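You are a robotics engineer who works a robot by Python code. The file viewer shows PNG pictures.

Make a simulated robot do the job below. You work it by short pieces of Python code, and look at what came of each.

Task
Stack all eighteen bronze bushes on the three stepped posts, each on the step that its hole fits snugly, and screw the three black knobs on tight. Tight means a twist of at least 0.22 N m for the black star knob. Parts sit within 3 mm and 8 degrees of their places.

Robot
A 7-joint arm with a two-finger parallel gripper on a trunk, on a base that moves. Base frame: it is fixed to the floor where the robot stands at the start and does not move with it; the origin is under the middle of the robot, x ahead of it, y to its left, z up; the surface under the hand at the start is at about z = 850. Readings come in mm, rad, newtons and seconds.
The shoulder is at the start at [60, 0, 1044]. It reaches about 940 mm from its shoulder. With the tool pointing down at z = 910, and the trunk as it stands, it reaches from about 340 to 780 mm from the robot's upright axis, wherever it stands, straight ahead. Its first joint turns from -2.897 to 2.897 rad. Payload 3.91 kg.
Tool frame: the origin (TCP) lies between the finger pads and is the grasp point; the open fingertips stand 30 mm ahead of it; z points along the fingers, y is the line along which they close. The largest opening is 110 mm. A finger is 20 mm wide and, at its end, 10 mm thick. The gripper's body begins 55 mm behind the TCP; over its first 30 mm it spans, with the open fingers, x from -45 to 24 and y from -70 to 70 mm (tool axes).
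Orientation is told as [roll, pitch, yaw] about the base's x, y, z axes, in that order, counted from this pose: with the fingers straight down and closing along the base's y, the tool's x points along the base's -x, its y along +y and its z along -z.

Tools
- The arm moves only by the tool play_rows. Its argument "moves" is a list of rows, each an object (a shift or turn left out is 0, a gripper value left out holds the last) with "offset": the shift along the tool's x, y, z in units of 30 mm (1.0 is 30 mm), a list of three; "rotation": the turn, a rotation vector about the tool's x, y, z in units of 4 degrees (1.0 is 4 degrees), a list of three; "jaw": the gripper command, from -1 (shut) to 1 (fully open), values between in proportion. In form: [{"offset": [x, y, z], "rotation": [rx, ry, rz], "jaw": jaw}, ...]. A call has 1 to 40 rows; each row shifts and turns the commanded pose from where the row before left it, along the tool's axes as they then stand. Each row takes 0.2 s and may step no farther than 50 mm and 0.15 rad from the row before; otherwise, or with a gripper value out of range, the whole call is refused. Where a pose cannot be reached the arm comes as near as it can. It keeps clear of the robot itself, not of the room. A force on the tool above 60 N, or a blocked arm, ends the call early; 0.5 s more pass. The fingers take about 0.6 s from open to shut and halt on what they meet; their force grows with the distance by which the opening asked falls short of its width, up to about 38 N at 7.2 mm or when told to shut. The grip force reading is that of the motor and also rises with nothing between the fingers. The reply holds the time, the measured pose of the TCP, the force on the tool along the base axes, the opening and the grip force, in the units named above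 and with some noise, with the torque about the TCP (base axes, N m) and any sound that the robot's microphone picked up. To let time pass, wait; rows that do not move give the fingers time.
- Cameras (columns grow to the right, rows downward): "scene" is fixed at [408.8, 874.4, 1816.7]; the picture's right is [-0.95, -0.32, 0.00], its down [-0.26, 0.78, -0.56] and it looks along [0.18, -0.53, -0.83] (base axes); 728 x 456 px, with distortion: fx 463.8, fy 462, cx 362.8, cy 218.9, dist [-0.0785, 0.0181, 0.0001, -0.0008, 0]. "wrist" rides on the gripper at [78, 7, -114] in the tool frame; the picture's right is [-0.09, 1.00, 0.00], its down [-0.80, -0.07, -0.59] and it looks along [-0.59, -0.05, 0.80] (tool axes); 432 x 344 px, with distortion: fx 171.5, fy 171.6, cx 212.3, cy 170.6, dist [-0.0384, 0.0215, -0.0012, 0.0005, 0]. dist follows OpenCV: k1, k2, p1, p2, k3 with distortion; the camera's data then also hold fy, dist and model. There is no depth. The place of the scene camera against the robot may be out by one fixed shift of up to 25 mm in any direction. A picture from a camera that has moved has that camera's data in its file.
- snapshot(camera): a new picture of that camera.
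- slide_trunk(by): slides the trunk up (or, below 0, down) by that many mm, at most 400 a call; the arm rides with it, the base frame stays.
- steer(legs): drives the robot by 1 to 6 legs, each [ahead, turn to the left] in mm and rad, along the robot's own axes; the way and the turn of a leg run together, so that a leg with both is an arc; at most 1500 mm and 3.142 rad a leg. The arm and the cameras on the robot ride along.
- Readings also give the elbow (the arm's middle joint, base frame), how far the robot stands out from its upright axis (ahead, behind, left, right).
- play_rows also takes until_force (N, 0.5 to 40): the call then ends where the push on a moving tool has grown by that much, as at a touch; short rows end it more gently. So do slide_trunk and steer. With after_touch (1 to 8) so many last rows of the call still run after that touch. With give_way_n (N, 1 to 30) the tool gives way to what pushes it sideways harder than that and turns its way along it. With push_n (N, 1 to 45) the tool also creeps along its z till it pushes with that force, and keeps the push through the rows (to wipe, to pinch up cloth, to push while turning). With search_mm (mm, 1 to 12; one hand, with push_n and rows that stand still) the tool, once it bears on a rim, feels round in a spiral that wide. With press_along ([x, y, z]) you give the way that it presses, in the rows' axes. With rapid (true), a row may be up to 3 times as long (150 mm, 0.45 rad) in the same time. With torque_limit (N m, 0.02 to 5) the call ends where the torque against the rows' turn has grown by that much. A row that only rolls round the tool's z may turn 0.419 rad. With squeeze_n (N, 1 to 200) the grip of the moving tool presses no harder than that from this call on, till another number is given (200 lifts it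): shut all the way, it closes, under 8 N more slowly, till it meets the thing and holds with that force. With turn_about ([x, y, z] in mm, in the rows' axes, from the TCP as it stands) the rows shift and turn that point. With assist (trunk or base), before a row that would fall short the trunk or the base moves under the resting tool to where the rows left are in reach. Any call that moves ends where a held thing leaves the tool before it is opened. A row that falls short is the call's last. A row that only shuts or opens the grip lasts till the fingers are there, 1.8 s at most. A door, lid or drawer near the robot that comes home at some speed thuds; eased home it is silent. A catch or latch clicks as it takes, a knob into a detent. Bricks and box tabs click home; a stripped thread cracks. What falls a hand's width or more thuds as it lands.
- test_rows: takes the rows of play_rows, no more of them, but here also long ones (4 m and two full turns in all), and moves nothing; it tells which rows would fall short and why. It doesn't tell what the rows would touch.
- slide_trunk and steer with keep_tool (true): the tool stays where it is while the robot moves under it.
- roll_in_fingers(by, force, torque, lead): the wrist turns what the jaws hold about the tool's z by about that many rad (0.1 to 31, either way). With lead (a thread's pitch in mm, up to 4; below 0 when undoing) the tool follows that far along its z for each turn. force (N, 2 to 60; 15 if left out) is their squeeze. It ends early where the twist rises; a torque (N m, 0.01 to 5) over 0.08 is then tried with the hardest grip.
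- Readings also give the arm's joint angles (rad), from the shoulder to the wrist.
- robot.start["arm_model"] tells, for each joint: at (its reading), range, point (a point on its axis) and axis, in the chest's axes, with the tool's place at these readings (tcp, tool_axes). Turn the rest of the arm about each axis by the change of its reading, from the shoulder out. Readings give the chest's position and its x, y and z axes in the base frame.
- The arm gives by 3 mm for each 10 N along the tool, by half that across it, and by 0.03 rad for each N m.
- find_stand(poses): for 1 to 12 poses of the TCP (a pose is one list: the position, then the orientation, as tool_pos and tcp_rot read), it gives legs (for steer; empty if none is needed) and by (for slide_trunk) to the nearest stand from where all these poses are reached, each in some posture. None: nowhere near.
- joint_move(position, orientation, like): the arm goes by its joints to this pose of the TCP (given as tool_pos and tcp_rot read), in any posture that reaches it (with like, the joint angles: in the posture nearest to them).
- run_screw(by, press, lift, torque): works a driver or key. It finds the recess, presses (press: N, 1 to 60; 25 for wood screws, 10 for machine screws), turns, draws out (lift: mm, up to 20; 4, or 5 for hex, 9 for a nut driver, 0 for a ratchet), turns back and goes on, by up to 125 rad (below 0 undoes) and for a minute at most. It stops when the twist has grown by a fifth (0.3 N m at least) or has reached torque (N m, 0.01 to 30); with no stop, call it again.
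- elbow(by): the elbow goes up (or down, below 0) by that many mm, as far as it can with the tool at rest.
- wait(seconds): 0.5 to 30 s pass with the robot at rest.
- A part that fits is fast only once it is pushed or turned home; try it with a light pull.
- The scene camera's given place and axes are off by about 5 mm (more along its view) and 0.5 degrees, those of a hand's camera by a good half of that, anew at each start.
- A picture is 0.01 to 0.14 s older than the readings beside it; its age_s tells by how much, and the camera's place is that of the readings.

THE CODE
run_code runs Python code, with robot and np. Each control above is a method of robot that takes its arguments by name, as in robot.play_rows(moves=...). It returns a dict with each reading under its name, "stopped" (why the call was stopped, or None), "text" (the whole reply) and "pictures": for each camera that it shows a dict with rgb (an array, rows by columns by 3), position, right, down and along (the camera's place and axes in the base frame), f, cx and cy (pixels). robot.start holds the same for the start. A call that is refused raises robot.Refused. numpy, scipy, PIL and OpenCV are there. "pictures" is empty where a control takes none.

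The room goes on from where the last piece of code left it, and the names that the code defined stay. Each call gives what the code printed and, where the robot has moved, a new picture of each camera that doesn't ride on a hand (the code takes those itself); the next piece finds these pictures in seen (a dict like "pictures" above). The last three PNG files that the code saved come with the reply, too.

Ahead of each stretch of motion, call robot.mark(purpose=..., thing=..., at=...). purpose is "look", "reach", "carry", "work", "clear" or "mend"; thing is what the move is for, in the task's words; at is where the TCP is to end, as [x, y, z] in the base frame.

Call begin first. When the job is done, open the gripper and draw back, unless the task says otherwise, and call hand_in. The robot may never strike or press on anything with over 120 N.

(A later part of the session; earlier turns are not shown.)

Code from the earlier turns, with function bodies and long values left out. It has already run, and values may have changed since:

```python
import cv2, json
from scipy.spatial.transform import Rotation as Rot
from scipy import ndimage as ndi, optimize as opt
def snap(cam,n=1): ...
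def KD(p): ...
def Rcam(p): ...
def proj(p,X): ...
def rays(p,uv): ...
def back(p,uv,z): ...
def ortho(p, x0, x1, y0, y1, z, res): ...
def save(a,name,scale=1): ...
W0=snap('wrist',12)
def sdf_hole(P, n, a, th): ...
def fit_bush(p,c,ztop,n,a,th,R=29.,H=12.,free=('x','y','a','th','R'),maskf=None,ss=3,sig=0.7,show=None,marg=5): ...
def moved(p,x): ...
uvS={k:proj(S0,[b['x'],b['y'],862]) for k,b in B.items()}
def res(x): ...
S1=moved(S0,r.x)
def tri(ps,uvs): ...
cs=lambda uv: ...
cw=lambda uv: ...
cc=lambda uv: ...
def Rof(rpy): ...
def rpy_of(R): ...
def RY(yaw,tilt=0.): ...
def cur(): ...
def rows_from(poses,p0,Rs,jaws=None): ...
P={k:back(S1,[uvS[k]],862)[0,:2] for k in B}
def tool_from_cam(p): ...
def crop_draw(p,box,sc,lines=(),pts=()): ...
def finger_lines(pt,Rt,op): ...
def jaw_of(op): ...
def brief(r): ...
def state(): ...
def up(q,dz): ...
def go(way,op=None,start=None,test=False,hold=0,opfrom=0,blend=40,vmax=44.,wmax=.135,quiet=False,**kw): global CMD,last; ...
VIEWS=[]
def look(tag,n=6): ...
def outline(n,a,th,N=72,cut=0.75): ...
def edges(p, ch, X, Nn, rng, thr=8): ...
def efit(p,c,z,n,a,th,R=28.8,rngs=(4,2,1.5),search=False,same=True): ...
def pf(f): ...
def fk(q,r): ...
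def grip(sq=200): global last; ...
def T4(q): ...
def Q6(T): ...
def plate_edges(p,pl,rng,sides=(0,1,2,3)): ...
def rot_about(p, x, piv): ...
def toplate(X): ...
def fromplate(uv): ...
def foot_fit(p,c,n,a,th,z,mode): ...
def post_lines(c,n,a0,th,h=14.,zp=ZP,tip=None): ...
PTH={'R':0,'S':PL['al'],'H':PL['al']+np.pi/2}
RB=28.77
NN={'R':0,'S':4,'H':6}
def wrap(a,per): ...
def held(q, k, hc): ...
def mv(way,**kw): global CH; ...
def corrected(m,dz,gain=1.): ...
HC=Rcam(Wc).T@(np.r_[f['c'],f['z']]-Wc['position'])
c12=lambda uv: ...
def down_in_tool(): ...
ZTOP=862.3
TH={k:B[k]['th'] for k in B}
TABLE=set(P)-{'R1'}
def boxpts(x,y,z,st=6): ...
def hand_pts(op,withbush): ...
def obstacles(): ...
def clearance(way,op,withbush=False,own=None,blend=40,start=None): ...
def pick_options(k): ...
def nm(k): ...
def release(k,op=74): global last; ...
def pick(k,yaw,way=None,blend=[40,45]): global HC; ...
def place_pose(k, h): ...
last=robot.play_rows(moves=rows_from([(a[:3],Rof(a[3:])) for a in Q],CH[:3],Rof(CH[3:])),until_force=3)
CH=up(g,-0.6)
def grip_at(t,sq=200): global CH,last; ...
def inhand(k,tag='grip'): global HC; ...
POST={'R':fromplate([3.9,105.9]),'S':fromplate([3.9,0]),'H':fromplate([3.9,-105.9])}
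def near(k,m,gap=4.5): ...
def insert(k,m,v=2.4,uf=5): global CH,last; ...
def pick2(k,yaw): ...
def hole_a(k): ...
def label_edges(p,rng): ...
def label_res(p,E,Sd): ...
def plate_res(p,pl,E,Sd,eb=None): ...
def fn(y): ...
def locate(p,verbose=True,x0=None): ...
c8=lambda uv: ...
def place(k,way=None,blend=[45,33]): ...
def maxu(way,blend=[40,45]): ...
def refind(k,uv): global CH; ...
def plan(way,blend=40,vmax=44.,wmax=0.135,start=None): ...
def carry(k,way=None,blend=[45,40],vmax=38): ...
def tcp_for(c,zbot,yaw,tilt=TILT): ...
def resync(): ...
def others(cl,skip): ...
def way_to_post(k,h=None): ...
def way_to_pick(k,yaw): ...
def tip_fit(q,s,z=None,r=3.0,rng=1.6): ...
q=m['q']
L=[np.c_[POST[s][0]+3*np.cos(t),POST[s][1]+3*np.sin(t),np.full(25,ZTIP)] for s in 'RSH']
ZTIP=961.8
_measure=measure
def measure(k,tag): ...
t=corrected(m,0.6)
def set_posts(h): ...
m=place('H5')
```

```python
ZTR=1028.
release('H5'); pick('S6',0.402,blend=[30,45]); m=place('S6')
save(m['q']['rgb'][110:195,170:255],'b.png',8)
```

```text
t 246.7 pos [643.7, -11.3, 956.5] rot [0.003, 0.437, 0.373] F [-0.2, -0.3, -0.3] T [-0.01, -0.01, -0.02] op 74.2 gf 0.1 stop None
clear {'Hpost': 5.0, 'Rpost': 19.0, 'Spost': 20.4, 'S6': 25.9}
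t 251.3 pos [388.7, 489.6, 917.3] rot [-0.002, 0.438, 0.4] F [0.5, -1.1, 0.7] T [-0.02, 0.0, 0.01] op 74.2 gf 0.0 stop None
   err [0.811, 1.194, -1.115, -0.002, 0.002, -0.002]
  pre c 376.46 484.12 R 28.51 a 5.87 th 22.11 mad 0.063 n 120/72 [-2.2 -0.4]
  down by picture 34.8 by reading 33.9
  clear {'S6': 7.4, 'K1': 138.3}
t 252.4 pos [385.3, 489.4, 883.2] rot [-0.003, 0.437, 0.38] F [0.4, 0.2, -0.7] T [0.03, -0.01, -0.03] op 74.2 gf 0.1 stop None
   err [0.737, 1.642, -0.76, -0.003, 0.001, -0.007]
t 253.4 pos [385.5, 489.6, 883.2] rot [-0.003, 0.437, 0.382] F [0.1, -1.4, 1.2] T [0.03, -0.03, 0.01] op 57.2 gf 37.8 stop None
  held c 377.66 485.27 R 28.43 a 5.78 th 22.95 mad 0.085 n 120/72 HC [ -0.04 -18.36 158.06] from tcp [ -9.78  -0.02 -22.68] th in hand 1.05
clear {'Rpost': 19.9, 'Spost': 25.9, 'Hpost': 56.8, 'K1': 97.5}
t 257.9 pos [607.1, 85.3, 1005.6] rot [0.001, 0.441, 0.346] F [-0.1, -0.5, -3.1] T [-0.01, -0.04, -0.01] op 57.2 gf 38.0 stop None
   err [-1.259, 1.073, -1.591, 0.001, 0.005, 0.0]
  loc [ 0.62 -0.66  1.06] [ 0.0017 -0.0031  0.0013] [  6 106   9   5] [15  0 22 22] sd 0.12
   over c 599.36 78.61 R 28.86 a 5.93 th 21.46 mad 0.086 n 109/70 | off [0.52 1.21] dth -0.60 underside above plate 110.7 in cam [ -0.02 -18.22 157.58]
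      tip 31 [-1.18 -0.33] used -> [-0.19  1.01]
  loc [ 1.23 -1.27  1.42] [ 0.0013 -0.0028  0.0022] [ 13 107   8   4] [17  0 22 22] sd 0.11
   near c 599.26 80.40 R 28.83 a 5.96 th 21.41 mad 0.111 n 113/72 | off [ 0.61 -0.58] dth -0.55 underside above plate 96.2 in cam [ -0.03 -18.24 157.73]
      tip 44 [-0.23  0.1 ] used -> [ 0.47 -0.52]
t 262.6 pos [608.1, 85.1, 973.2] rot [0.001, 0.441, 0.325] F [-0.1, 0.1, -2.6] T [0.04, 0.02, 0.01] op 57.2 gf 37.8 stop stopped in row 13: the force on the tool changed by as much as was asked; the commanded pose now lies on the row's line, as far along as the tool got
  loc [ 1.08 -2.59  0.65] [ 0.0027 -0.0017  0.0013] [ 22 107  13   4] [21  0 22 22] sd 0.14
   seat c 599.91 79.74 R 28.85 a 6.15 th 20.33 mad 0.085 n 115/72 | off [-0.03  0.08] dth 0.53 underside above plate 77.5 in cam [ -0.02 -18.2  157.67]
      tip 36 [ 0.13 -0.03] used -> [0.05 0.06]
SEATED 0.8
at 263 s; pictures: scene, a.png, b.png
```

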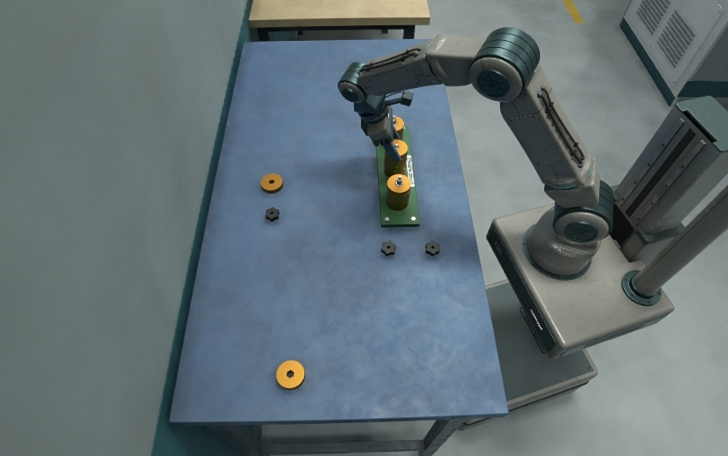

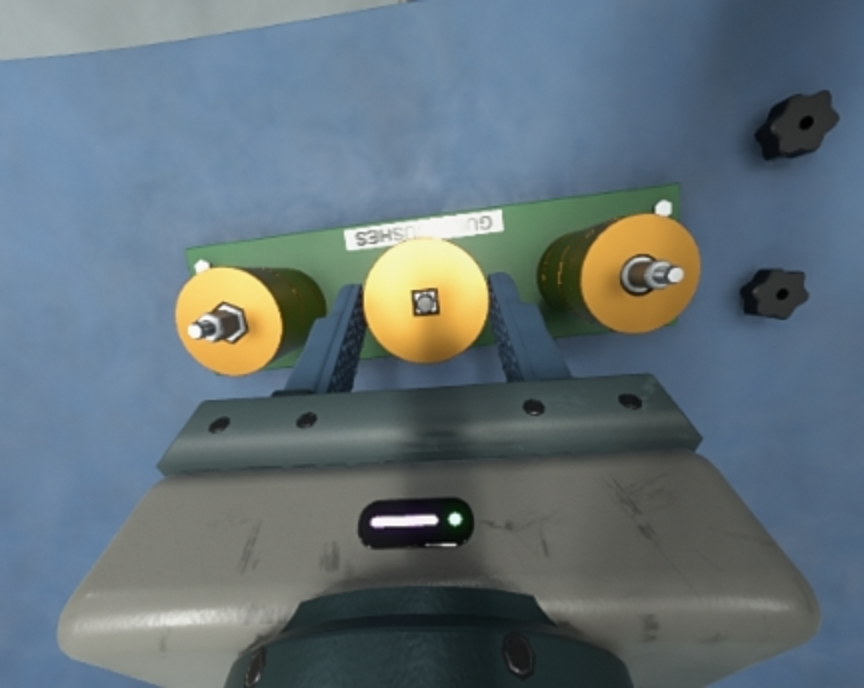

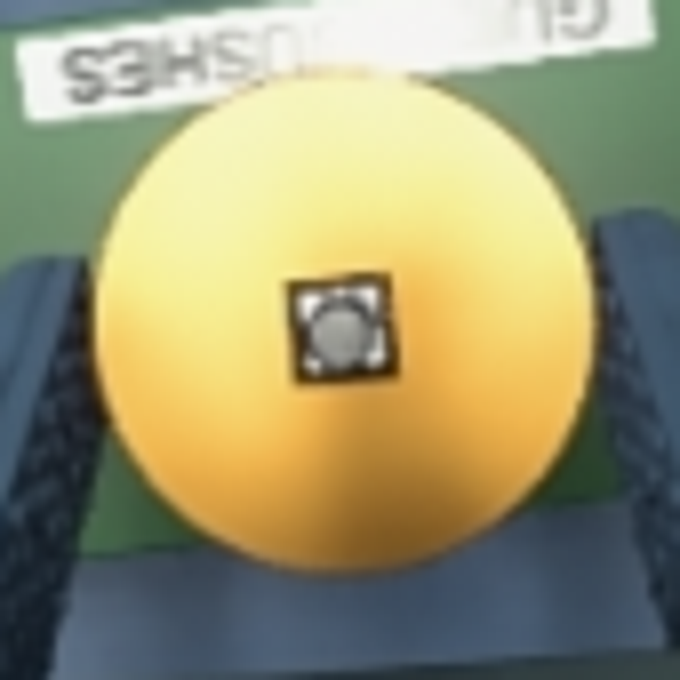

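```python
ZTR=1033.
release('S6'); pick('H6',-1.318,blend=[28,45]); m=place('H6'); assert m['ok']
save(m['q']['rgb'],'b.png',2)
release('H6'); pick('R6',2.0,blend=[28,45]); m=place('R6')
```

```text
t 263.2 pos [607.5, 84.4, 973.4] rot [0.001, 0.441, 0.325] F [-0.2, -0.4, 0.9] T [0.01, -0.01, 0.0] op 74.4 gf 0.1 stop None
clear {'Spost': 6.6, 'H6': 25.9, 'Rpost': 30.4, 'Hpost': 32.9}
t 267.3 pos [643.3, 663.4, 918.6] rot [-0.006, 0.441, -1.327] F [0.1, -0.5, 0.5] T [-0.02, -0.01, -0.01] op 74.4 gf 0.0 stop None
   err [1.676, 0.638, 0.185, -0.006, 0.005, -0.009]
  pre c 636.85 673.85 R 28.44 a 7.21 th 17.02 mad 0.057 n 120/72 [-2.3  1.4]
  down by picture 35.3 by reading 35.2
  clear {'H6': 6.2}
t 268.5 pos [639.8, 663.6, 883.0] rot [0.001, 0.44, -1.265] F [0.7, 0.3, -0.4] T [0.03, -0.01, 0.01] op 74.4 gf 0.1 stop None
   err [0.073, 0.015, -0.145, 0.001, 0.004, 0.002]
t 269.4 pos [640.0, 663.2, 882.9] rot [0.0, 0.439, -1.269] F [0.5, 0.3, -0.4] T [-0.03, 0.05, 0.0] op 57.4 gf 38.2 stop None
  held c 636.93 674.67 R 28.95 a 7.51 th 136.47 mad 0.058 n 120/72 HC [ -0.25 -20.34 156.68] from tcp [-12.04   0.06 -21.69] th in hand 29.08
clear {'Hpost': 22.9, 'Spost': 25.7, 'Rpost': 45.2, 'K2': 108.1}
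t 274.6 pos [645.0, -12.4, 1005.3] rot [0.007, 0.434, 0.377] F [0.2, 0.3, -3.0] T [0.0, -0.05, 0.0] op 57.4 gf 37.8 stop None
   err [-2.865, 0.082, -0.929, 0.007, -0.002, -0.003]
  loc [ 1.28 -1.32  1.39] [ 0.0058 -0.0029  0.0017] [ 33 106   4  35] [24  0 22 22] sd 0.12
   over c 635.60 -19.64 R 28.81 a 7.52 th 111.34 mad 0.074 n 120/72 | off [1.7  0.09] dth -0.48 underside above plate 110.2 in cam [ -0.21 -20.16 156.49]
      tip 48 [-0.02  0.13] used -> [1.69 0.17]
  loc [ 0.33 -3.51  0.38] [ 0.0079 -0.003   0.0003] [ 34 106   4  36] [23  0 22 22] sd 0.13
   near c 636.43 -19.44 R 28.79 a 7.53 th 111.26 mad 0.083 n 120/72 | off [ 0.86 -0.11] dth -0.40 underside above plate 95.8 in cam [ -0.21 -20.16 156.58]
      tip 48 [-0.2  -0.34] used -> [ 0.73 -0.32]
t 278.6 pos [648.0, -12.8, 971.7] rot [0.002, 0.437, 0.36] F [0.6, 1.1, -1.6] T [0.01, -0.06, 0.0] op 57.4 gf 37.8 stop stopped in row 13: the force on the tool changed by as much as was asked; the commanded pose now lies on the row's line, as far along as the tool got
  loc [ 0.14 -2.89  0.1 ] [ 0.0076 -0.0024  0.0011] [ 40 106   5  37] [25  0 16 22] sd 0.14
   seat c 637.44 -20.08 R 28.82 a 7.66 th 110.24 mad 0.066 n 120/72 | off [-0.14  0.52] dth 0.61 underside above plate 76.7 in cam [ -0.16 -20.13 156.47]
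      tip 48 [-0.19 -0.24] used -> [-0.26  0.38]
SEATED -0.1
t 279.1 pos [646.2, -12.6, 972.8] rot [0.002, 0.437, 0.36] F [-0.2, 0.7, -0.2] T [0.02, 0.02, 0.03] op 74.4 gf 0.0 stop None
clear {'Hpost': 6.6, 'R6': 25.9, 'Spost': 28.3, 'K3': 83.3}
t 283.0 pos [886.9, 233.2, 917.9] rot [0.003, 0.431, 1.994] F [-0.6, 0.6, 0.6] T [0.02, -0.03, 0.01] op 74.4 gf 0.0 stop None
   err [-2.043, -1.274, -0.515, 0.003, -0.005, -0.006]
  pre c 893.80 227.60 R 28.46 a 7.41 th -0.00 mad 0.070 n 120/72 [0.7 2.2]
  down by picture 35.1 by reading 34.5
  clear {'R6': 4.1, 'K3': 48.5}
t 284.0 pos [890.5, 238.7, 883.2] rot [0.006, 0.431, 2.003] F [0.0, -0.3, 0.3] T [-0.02, 0.0, -0.01] op 74.4 gf 0.0 stop None
   err [-1.38, 0.799, -0.334, 0.006, -0.005, -0.003]
t 285.0 pos [890.7, 238.7, 883.4] rot [0.005, 0.433, 2.004] F [-0.8, -0.4, 0.6] T [-0.06, -0.04, 0.03] op 57.5 gf 37.5 stop None
  held c 895.14 227.56 R 28.60 a 7.40 th 0.00 mad 0.066 n 120/72 HC [  0.01 -18.29 158.05] from tcp [ -9.59   0.23 -22.7 ] th in hand 0.00
clear {'Rpost': 26.5, 'Spost': 46.6, 'K3': 48.5, 'K2': 137.4}
t 289.1 pos [569.6, 183.7, 1007.4] rot [0.001, 0.434, 0.357] F [0.0, -0.6, -3.4] T [0.04, -0.07, -0.01] op 57.5 gf 38.4 stop None
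   err [-1.185, 1.061, 0.235, 0.001, -0.002, -0.007]
  loc [-1.07 -1.67  1.17] [-0.0003 -0.0043 -0.0009] [ 31 106  35   4] [23  0 22 22] sd 0.14
   over c 560.61 179.13 R 28.34 a 7.45 th 0.00 mad 0.084 n 120/72 | off [ 0.87 -0.21] dth 0.00 underside above plate 109.3 in cam [  0.03 -18.7  160.38]
      tip 43 [-0.42  0.13] used -> [ 0.62 -0.13]
  loc [ 1.16 -0.34  0.49] [-0.0005 -0.0032  0.0007] [ 32 106  38   4] [23  0 22 22] sd 0.15
   near c 561.15 179.48 R 28.35 a 7.41 th -0.00 mad 0.091 n 120/72 | off [ 0.34 -0.56] dth 0.00 underside above plate 95.6 in cam [  0.02 -18.72 160.34]
      tip 43 [-0.11  0.56] used -> [ 0.27 -0.22]
t 293.0 pos [569.4, 182.9, 976.7] rot [0.002, 0.436, 0.359] F [-0.2, 0.4, -1.8] T [0.02, -0.04, 0.0] op 57.5 gf 38.2 stop stopped in row 13: the force on the tool changed by as much as was asked; the commanded pose now lies on the row's line, as far along as the tool got
  loc [ 0.1  -2.3   0.23] [ 0.0002 -0.0045 -0.0005] [ 36 107  49   4] [27  0 22 20] sd 0.15
   seat c 561.76 178.66 R 28.37 a 7.52 th 0.00 mad 0.081 n 120/72 | off [-0.27  0.26] dth 0.00 underside above plate 77.1 in cam [  0.07 -18.66 160.24]
      tip 47 [-0.16  0.01] used -> [-0.36  0.27]
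SEATED 0.3
at 293 s; pictures: scene, b.png, a.png
```

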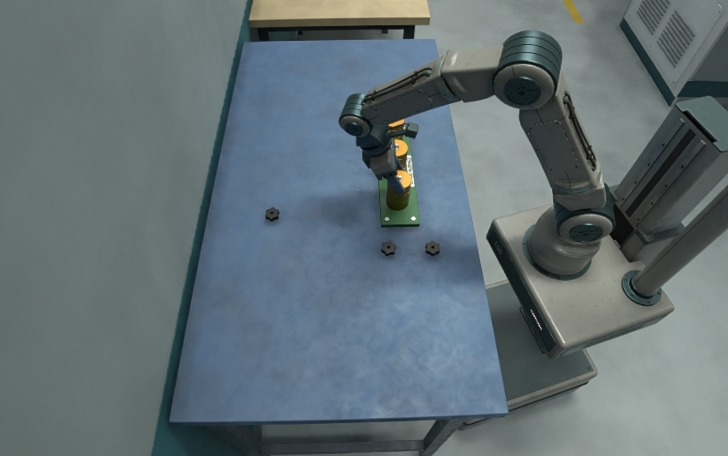

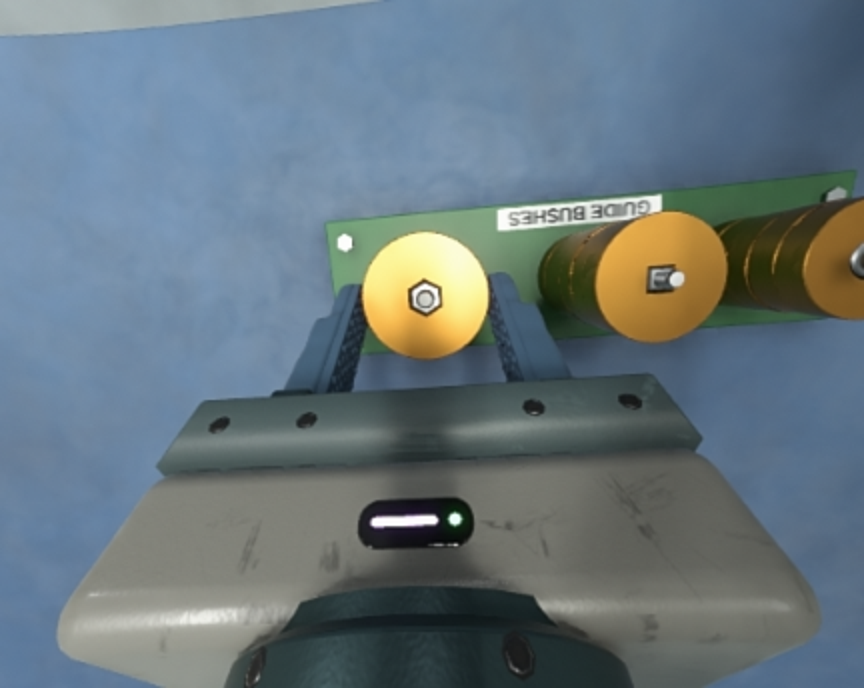

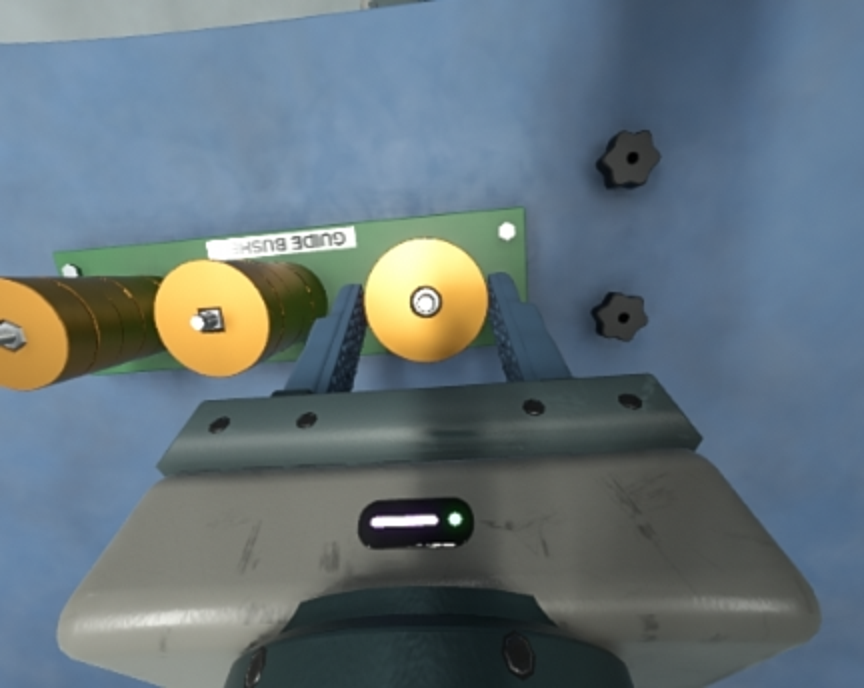

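```python
V={v['tag']:v for v in VIEWS}
def kcrop(v,c,sc=8,hw=30):
    u,w=proj(v,[*c,860]).round().astype(int); im=np.pad(v['rgb'],((hw,hw),(hw,hw),(0,0)))[w:w+2*hw,u:u+2*hw]
    return cv2.resize(255*(np.clip(im,0,255)/255)**.55,None,fx=sc,fy=sc,interpolation=cv2.INTER_CUBIC)
A=[kcrop(V[t],P[k]) for t,k in [('touch','K2'),('gripH1','K2'),('seatR1','K1'),('gripS5','K1'),('seatS4','K2'),('gripS4','K1')]]
save(np.vstack([np.hstack(A[:3]),np.hstack(A[3:])]),'a.png')
# hand-eye from bushes seen on the table at many yaws
order=['R1','H1','S1','R2','S2','H2','R3','H3','S3','S4','R4','R5','H4','S5','H5','S6','H6','R6']
OB=[]
for v in VIEWS:
    tg=v['tag']; k0=tg[-2:]
    if k0 not in order or tg[:4]=='near' : continue
    for k in order[order.index(k0)+(0 if tg[:3]=='pre' else 1):]:
        if k in('H1','R3'): continue
        X=np.r_[P[k],ZTOP]; 
        if (X-v['position'])@v['along']<60: continue
        uv=proj(v,X)
        if np.linalg.norm(X[:2]-v['position'][:2])>0.9*(v['position'][2]-ZTOP) or not(40<uv[0]<392 and 35<uv[1]<165): continue
        try: f=efit(v,P[k],ZTOP,NN[k[0]],hole_a(k),TH[k],rngs=(6,2,1.5))
        except Exception: continue
        if f['mad']<.14 and f['no']>105: OB.append((v,k,proj(v,[*f['c'],ZTOP]),f['R']/(v['position'][2]-ZTOP)))
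print(len(OB)); ks=sorted({o[1] for o in OB}); vids={id(o[0]):o[0] for o in OB}; vi={a:i for i,a in enumerate(vids)}
def he(v,x,nz=np.zeros(3)):
    pt,Rt=tool_from_cam(v); q=dict(v); q['position']=v['position']+Rt@x[:3]+nz
    q['right'],q['down'],q['along']=(Rot.from_rotvec(Rt@x[3:6]).as_matrix()@Rcam(v)).T; return q
def fn(y):
    x=y[:6]; Rb=y[6]; zt=864.8; Pk=dict(zip(ks,y[13:13+2*len(ks)].reshape(-1,2))); N=y[13+2*len(ks):].reshape(-1,3); out=[x[:3]/3,x[3:]/.005,N.ravel()/.9,y[7:10]/15,y[10:13]/.01]
    qs={a:he(v,x,N[vi[a]]) for a,v in vids.items()}
    for v,k,uv,ang in OB:
        q=qs[id(v)]; out+=[(back(q,[uv],zt)[0,:2]-Pk[k])/.5,[(q['position'][2]-zt-Rb/ang)/1.2]]
    s=moved(S1,y[7:13])
    for k in ks: out.append((back(s,[uvS[k]],zt)[0,:2]-Pk[k])/.4)
    return np.concatenate(out)
y0=np.r_[np.zeros(6),RB,np.zeros(6),np.concatenate([P[k] for k in ks]),np.zeros(3*len(vids))]
xs=np.ones(len(y0)); xs[3:6]=xs[10:13]=.004
r=opt.least_squares(fn,y0,x_scale=xs,loss='soft_l1',max_nfev=12); print(r.x[:13],np.std(r.fun)); print(np.sqrt(np.diag(np.linalg.inv(r.jac.T@r.jac)))[:7]); HE=r.x[:6].copy()
q=he(W0,HE); pt,Rt=tool_from_cam(W0); q['rgb']=255*(W0['rgb']/255)**0.6
save(np.hstack([crop_draw(q,(125,130,175,180),14,finger_lines(pt,Rt,110)),crop_draw(q,(255,120,305,170),14,finger_lines(pt,Rt,110))]),'b.png')
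```

```text
52
[ 1.0317 -0.1129 -2.6625 -0.0014  0.0007 -0.001  28.6373 -1.0764  3.9121  3.6771 -0.001   0.0018  0.0037] 0.49911246774406415
[0.9248 0.5705 0.4122 0.0021 0.0037 0.0014 0.0638]
at 293 s; pictures: a.png, b.png
```

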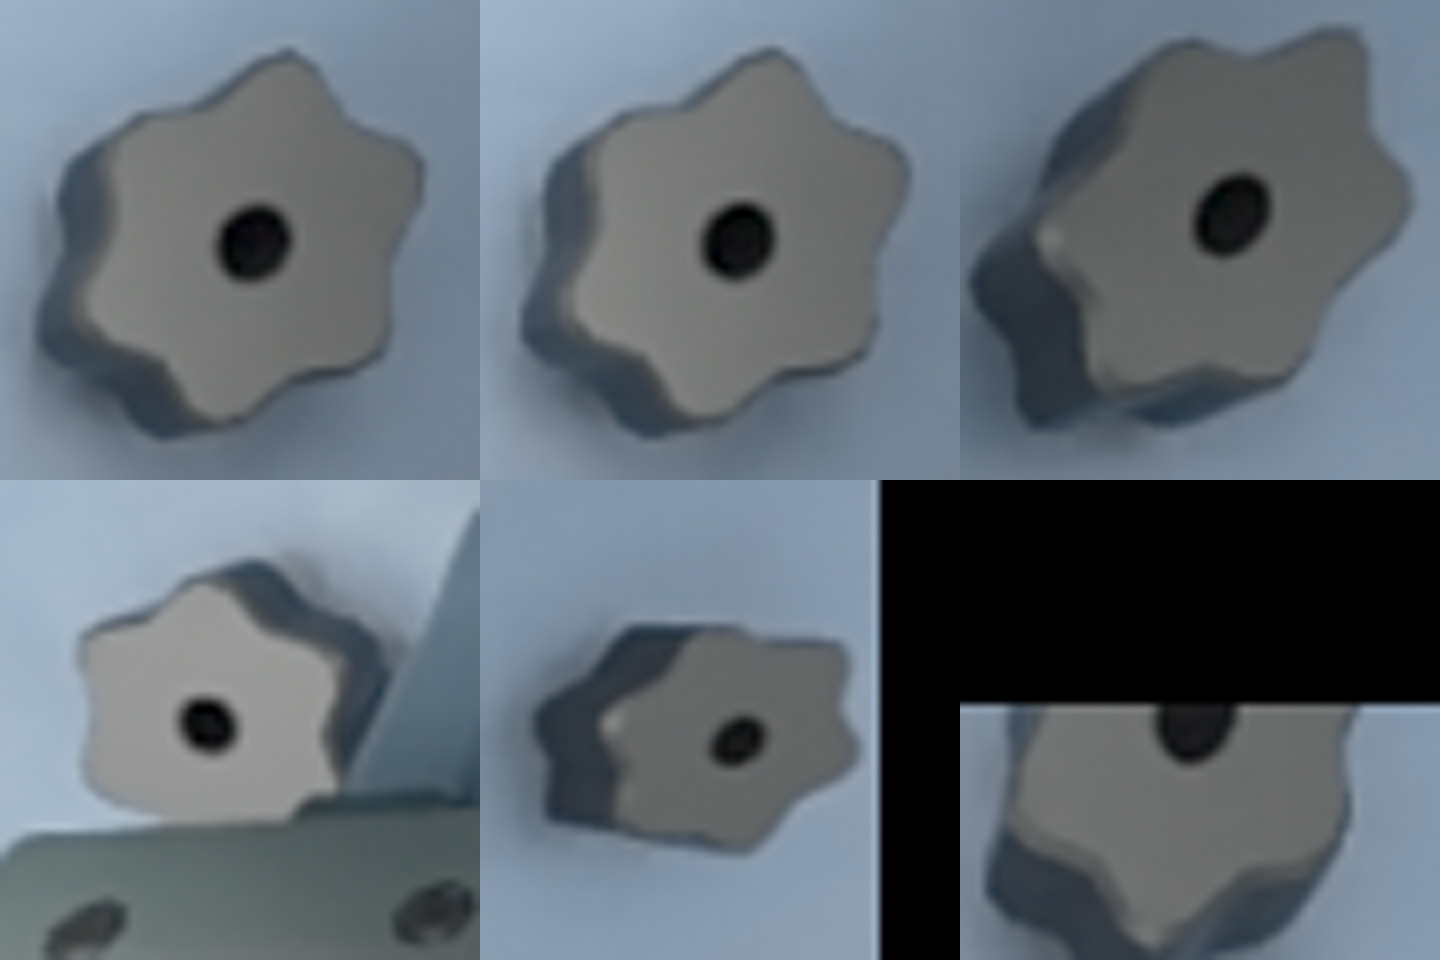

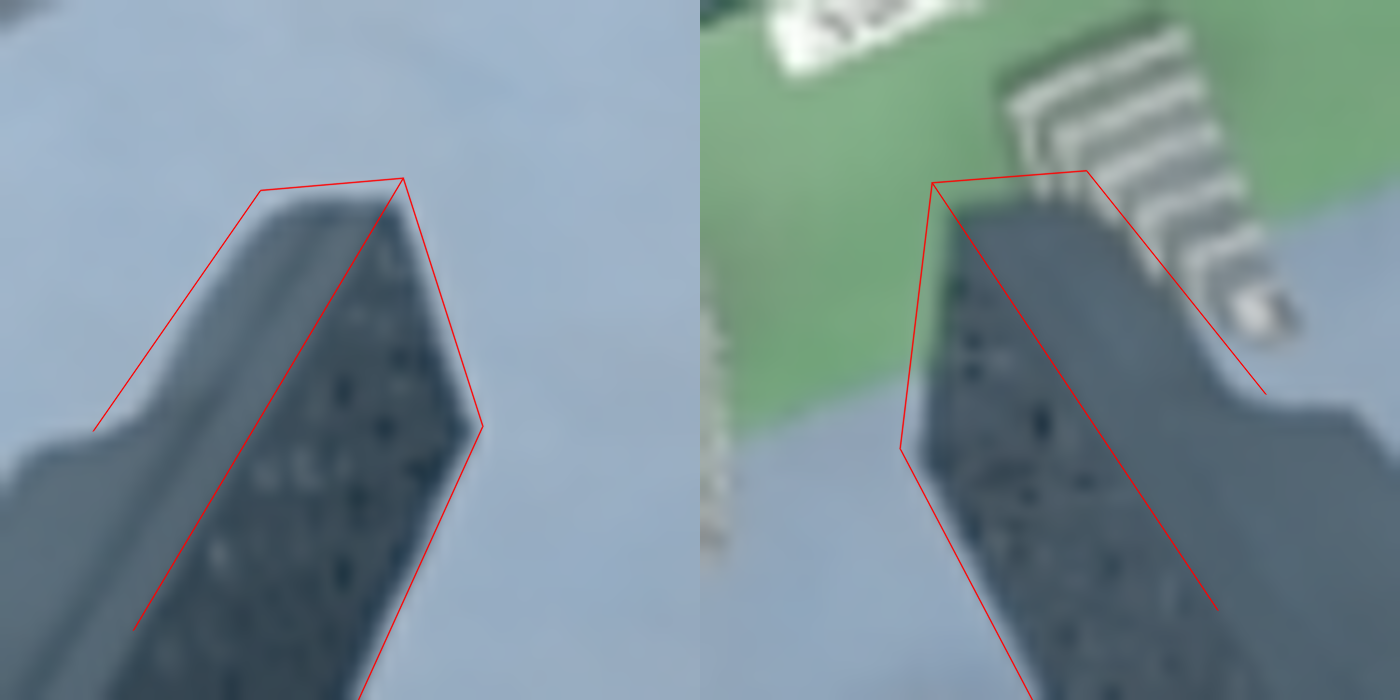

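```python
z3=lambda A,zz:np.c_[A,np.full(len(A),zz)]
def khole(q,c,z,srch=7):
    g=q['rgb'].mean(2); u,w=proj(q,[*c,z]); sc=171.5/np.linalg.norm(np.r_[c,z]-q['position'])
    d=ndi.gaussian_filter(np.log(g+5),1.8*sc)-ndi.gaussian_filter(np.log(g+5),4*sc); yy,xx=np.mgrid[:g.shape[0],:g.shape[1]]
    d[np.hypot(xx-u,yy-w)>srch]=9; w,u=np.unravel_index(d.argmin(),d.shape); x=np.r_[back(q,[(u,w)],z)[0,:2],3.4]; ch=ndi.spline_filter(-g,3)
    for rg in (1.8,1.2,1.):
        Po,No=outline(0,x[2],0,48); e,ok=edges(q,ch,z3(Po+x[:2],z),z3(No,0),rg,thr=3); X=back(q,e[ok],z)[:,:2]
        o=opt.least_squares(lambda y:np.linalg.norm(X-y[:2],axis=1)-y[2],x,loss='cauchy',f_scale=.3); x=o.x
    return x[:2],x[2],proj(q,[*x[:2],z])
def kfit(q,c,z,ph=None,r0=16.3,r1=1.9,H=14.,free=('ph','r0','r1','H'),show=None,maskf=None):
    ss=4; uv=proj(q,[*c,z-H/2]); hw=int(171.5*30/((np.r_[c,z]-q['position'])@q['along'])); u0,v0=np.maximum(uv.astype(int)-hw,0)
    img=q['rgb'][v0:v0+2*hw,u0:u0+2*hw]*1.0; h,w=img.shape[:2]; t=np.linspace(0,2*np.pi,121)[:-1]; gx,gy=np.meshgrid(np.linspace(-1,1,w),np.linspace(-1,1,h))
    f=lambda X:(((proj(q,X)-[u0,v0]+.5)*ss-.5)*16).round().astype(np.int32)
    mk=np.zeros((h*ss,w*ss),np.uint8); ring=c+23*np.c_[np.cos(t),np.sin(t)]; cv2.fillConvexPoly(mk,cv2.convexHull(np.vstack([f(z3(ring,z)),f(z3(ring,z-H))])),1,8,4); mk=mk[::ss,::ss]>0
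    def cost(p,out=False):
        Pn=np.array([p['x'],p['y']])+(p['r0']+p['r1']*np.cos(6*(t-p['ph'])))[:,None]*np.c_[np.cos(t),np.sin(t)]
        a=np.zeros((h*ss,w*ss),np.uint8); b=a.copy(); cc=a.copy(); cv2.fillPoly(a,[f(z3(Pn,z))],255,8,4)
        for zz in np.linspace(z,z-p['H'],14): cv2.fillPoly(b,[f(z3(Pn,zz))],255,8,4)
        cv2.fillPoly(cc,[f(z3(np.array([p['x'],p['y']])+3.4*np.c_[np.cos(t),np.sin(t)],z))],255,8,4)
        Bs=[]
        for r_ in (a,b,cc,a*0+255):
            r_=cv2.GaussianBlur(cv2.resize(r_.astype(np.float32)/255,(w,h),interpolation=cv2.INTER_AREA),(3,3),.5); Bs+=[r_,r_*gx,r_*gy]
        Bs=np.stack(Bs,-1); A=Bs[mk]; co=np.linalg.solve(A.T@A+1e-3*np.eye(12),A.T@img[mk])
        return Bs@co if out else np.abs(A@co-img[mk]).mean()
    p=dict(x=c[0],y=c[1],ph=ph,r0=r0,r1=r1,H=H)
    if ph is None: p['ph']=min(np.radians(np.arange(0,60,4)),key=lambda a:cost({**p,'ph':a}))
    x0=np.array([p[a] for a in free]); sc=np.array([.05 if a=='ph' else (2 if a=='H' else .5) for a in free])
    o=opt.minimize(lambda x:cost({**p,**dict(zip(free,x))}),x0,method='Nelder-Mead',options=dict(initial_simplex=np.vstack([x0,x0+np.diag(sc)]),xatol=.003,fatol=.002,maxfev=200))
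    p.update(zip(free,o.x)); p['cost']=o.fun
    if show is not None: show.append(cv2.resize(np.hstack([img,cost(p,True)]),(600,300),interpolation=cv2.INTER_CUBIC))
    return {a:round(float(b),3) for a,b in p.items()}
QK={t:locate(V[t],False) for t in ['overR1','seatR1','seatR2','seatR4','seatR6','overS1','seatS5','seatS6']}
QK['drop']=locate([v for v in VIEWS if v['tag']=='drop'][0],False)
sh=[]
for k in ('K1','K2'):
    qs=list(QK.values()); hs=[khole(q_,P[k],863) for q_ in qs]; X,e=tri(qs,[h[2] for h in hs]); print(k,X,np.abs(e).max(),np.mean([h[1] for h in hs])); P[k]=X[:2]; ph=[]
    for t in ('seatR1','seatR4','seatS5'):
        c,_,_=khole(QK[t],P[k],X[2]); f=kfit(QK[t],c,X[2],show=sh); print('  ',f); ph.append(f['ph'])
    TH[k]=ph[0]
S0m=dict(S1); f=kfit(S0m,P['K3'],863) if False else None
o=ortho(S1,P['K3'][0]-30,P['K3'][0]+30,P['K3'][1]-33,P['K3'][1]+27,863,.1)
save(np.hstack([np.vstack(sh[:3]),np.vstack(sh[3:])]),'a.png'); save(o,'b.png'); print(P['K3'])
```

```text
K1 [441.1956 282.9266 863.9804] 0.53 3.803315157379485
   {'x': 441.585, 'y': 282.669, 'ph': 0.822, 'r0': 16.216, 'r1': 2.035, 'H': 13.413, 'cost': 4.017}
   {'x': 441.259, 'y': 283.034, 'ph': 0.809, 'r0': 16.376, 'r1': 1.733, 'H': 13.383, 'cost': 3.593}
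   {'x': 441.022, 'y': 282.91, 'ph': 0.811, 'r0': 16.613, 'r1': 1.929, 'H': 12.655, 'cost': 3.662}
K2 [541.5606 318.0842 864.0117] 0.45 3.7544568887867453
   {'x': 541.527, 'y': 317.595, 'ph': 0.629, 'r0': 16.117, 'r1': 2.08, 'H': 13.076, 'cost': 3.116}
   {'x': 541.558, 'y': 318.09, 'ph': 0.626, 'r0': 16.347, 'r1': 2.017, 'H': 13.355, 'cost': 2.98}
   {'x': 541.648, 'y': 317.957, 'ph': 0.638, 'r0': 16.068, 'r1': 2.205, 'H': 13.542, 'cost': 4.541}
[847.808  317.9948]
at 293 s; pictures: a.png, b.png
```

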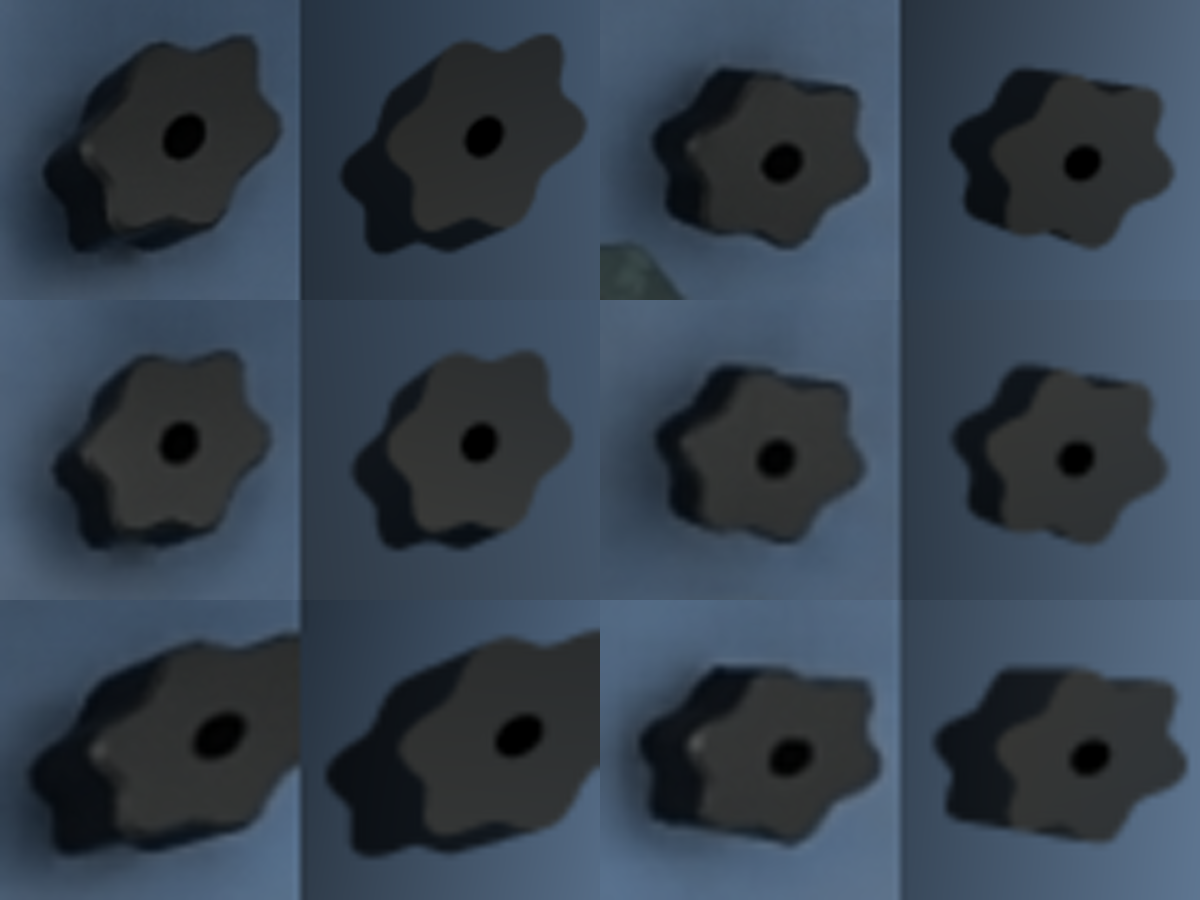

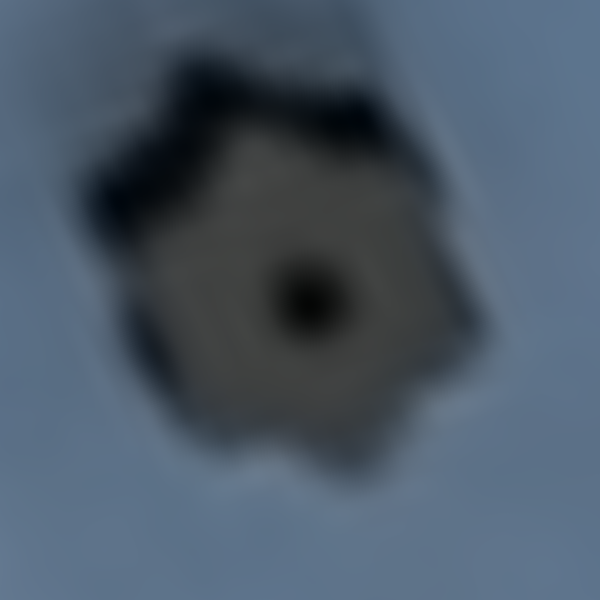

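```python
TH['K3']=0.82; P['K3']=np.array([848.7,318.8]); ZK=864.0; ZGK=884.0
def kpose(c,z,yaw): return np.array([c[0],c[1],z,0,0,yaw])
def knob_pre(k,way,blend,opfrom=3):
    cl=clearance(way,74 if last['opening']>60 else 50,blend=blend); print('clear',cl); assert min(cl.values())>4
    robot.mark(purpose='reach',thing=nm(k),at=[*P[k],ZGK])
    r=mv(way,blend=blend,op=52,opfrom=opfrom,hold=1); assert r['stopped'] is None; print(last['joint angles'])
    return knob_see(k,'pre')
def knob_see(k,tag):
    p=look(tag+k,4); q=he(p,HE); pt,Rt=tool_from_cam(p)
    c,r,uv=khole(q,P[k],ZK+2.8); sh=[]; f=kfit(q,c,ZK+2.8,free=('ph','r0'),H=13.4,show=sh); o=Rt.T@(np.r_[c,ZK+2.8]-pt)
    print('  ',tag,c.round(2),'hole %.2f'%r,f,'in tool',o.round(2),'uv',uv.round(2),'tcp by cam',pt.round(1))
    save(p['rgb'],'a.png',3); save(sh[0],'b.png')
    return dict(p=p,c=c,o=o,pt=pt,ph=f['ph'],yaw=rpy_of(Rt)[2],uv=uv)
release('R6')
k='K2'; yaw=TH[k]+np.pi/3
a=CH.copy(); a[2]=1030; g=kpose(P[k],ZGK,yaw)
ks_=knob_pre(k,[a,up(g,120),up(g,32)],[28,45])
```

```text
t 293.6 pos [569.6, 182.8, 976.7] rot [0.002, 0.436, 0.359] F [-0.1, -0.9, 0.6] T [-0.03, -0.03, -0.01] op 74.6 gf 0.1 stop None
clear {'Rpost': 7.9, 'K2': 26.5, 'Spost': 29.7, 'K1': 43.8}
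t 297.0 pos [540.3, 320.0, 917.1] rot [0.0, 0.0, 1.673] F [0.1, -0.1, -0.6] T [-0.02, 0.0, -0.03] op 52.4 gf 0.0 stop None
   err [-1.261, 1.916, 1.1, 0.0, 0.0, -0.003]
[0.407, 0.358, 0.084, 2.169, -0.051, 0.618, -1.33]
   pre [540.49 318.7 ] hole 3.80 {'x': 540.492, 'y': 318.698, 'ph': 0.623, 'r0': 16.376, 'r1': 1.9, 'H': 13.4, 'cost': 4.284} in tool [-0.52  0.42 50.25] uv [212.52 138.09] tcp by cam [541.  318.2 917. ]
at 297 s; pictures: scene, a.png, b.png
```

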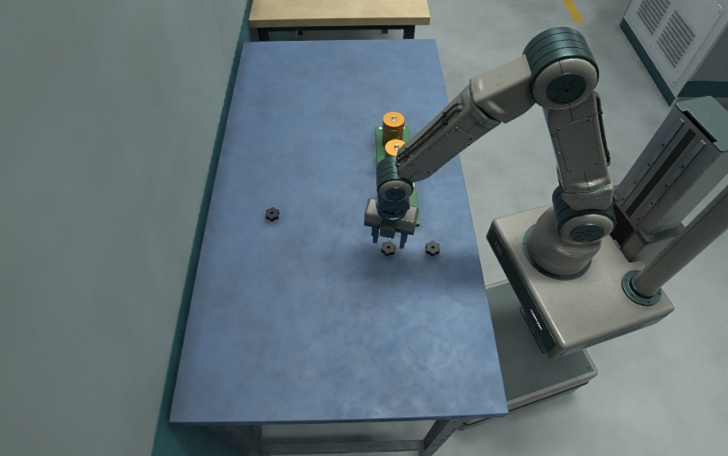

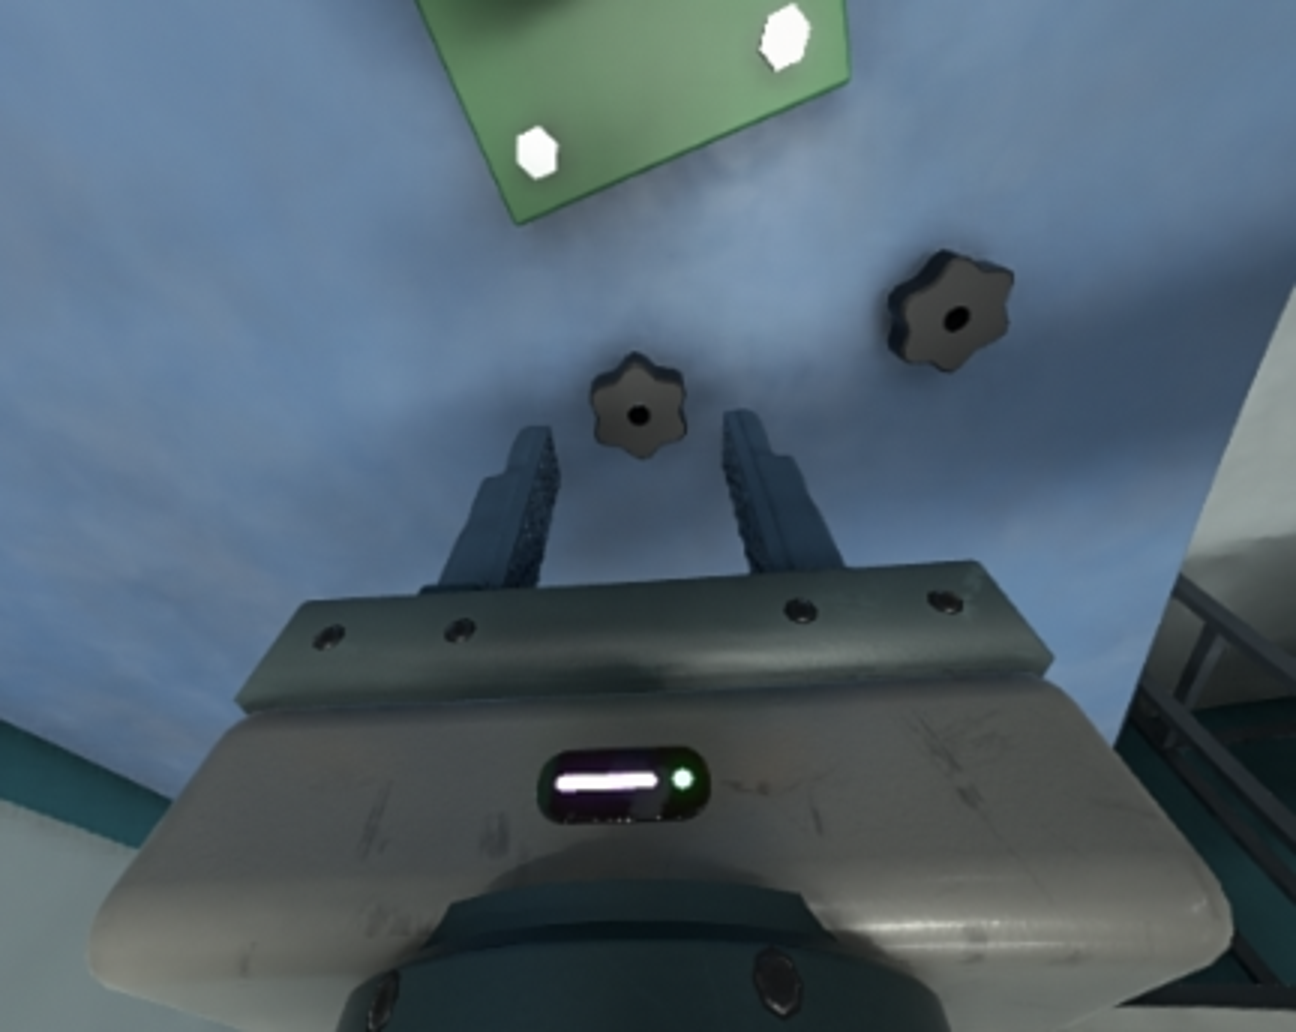

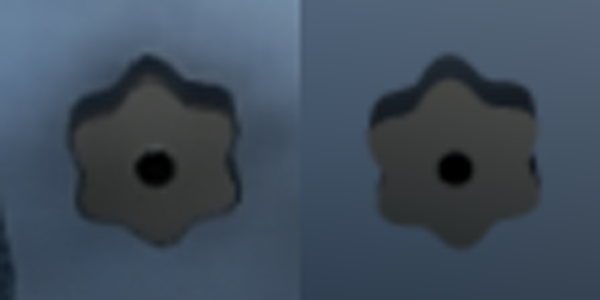

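```python
def knob_grip(k,s):
    t=CH.copy(); t[:2]+=s['c']-s['pt'][:2]; t[2]-=(s['pt'][2]+last['tool_pos'][2])/2-ZGK; t[5]+=wrap(s['ph']-s['yaw'],np.pi/3)
    r=mv([t],vmax=18,hold=1); assert r['stopped'] is None
    s=knob_see(k,'at')
    if np.hypot(*s['o'][:2])>1.0:
        t=CH.copy(); t[:2]+=.85*(s['c']-s['pt'][:2]); mv([t],op=42)
    grip(); s=knob_see(k,'grip'); TABLE.discard(k); return s
ks_=knob_grip(k,ks_)
p=ks_['p']; q=he(p,HE); pt,Rt=tool_from_cam(p); q['rgb']=255*(p['rgb']/255)**0.6
save(crop_draw(q,(175,120,250,180),14,finger_lines(pt,Rt,last['opening'])),'b.png')
```

```text
t 298.1 pos [540.7, 319.1, 884.0] rot [0.002, 0.0, 1.671] F [-1.0, 0.0, -0.4] T [-0.01, 0.0, 0.01] op 52.4 gf 0.0 stop None
   err [-0.318, 0.507, 1.075, 0.002, 0.0, -0.004]
   at [539.52 318.04] hole 3.80 {'x': 539.523, 'y': 318.044, 'ph': 0.626, 'r0': 16.201, 'r1': 1.9, 'H': 13.4, 'cost': 5.714} in tool [ 0.24  0.62 15.38] uv [212.76 154.52] tcp by cam [540.1 318.3 882.2]
t 299.1 pos [540.5, 319.6, 884.0] rot [0.0, 0.0, 1.671] F [0.2, 0.3, 0.0] T [0.01, 0.0, 0.01] op 36.3 gf 37.6 stop None
   grip [539.72 318.42] hole 3.85 {'x': 539.724, 'y': 318.419, 'ph': 0.614, 'r0': 16.405, 'r1': 1.9, 'H': 13.4, 'cost': 9.073} in tool [ 0.3   0.22 15.38] uv [212.31 154.49] tcp by cam [539.9 318.7 882.2]
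at 299 s; pictures: scene, a.png, b.png
```

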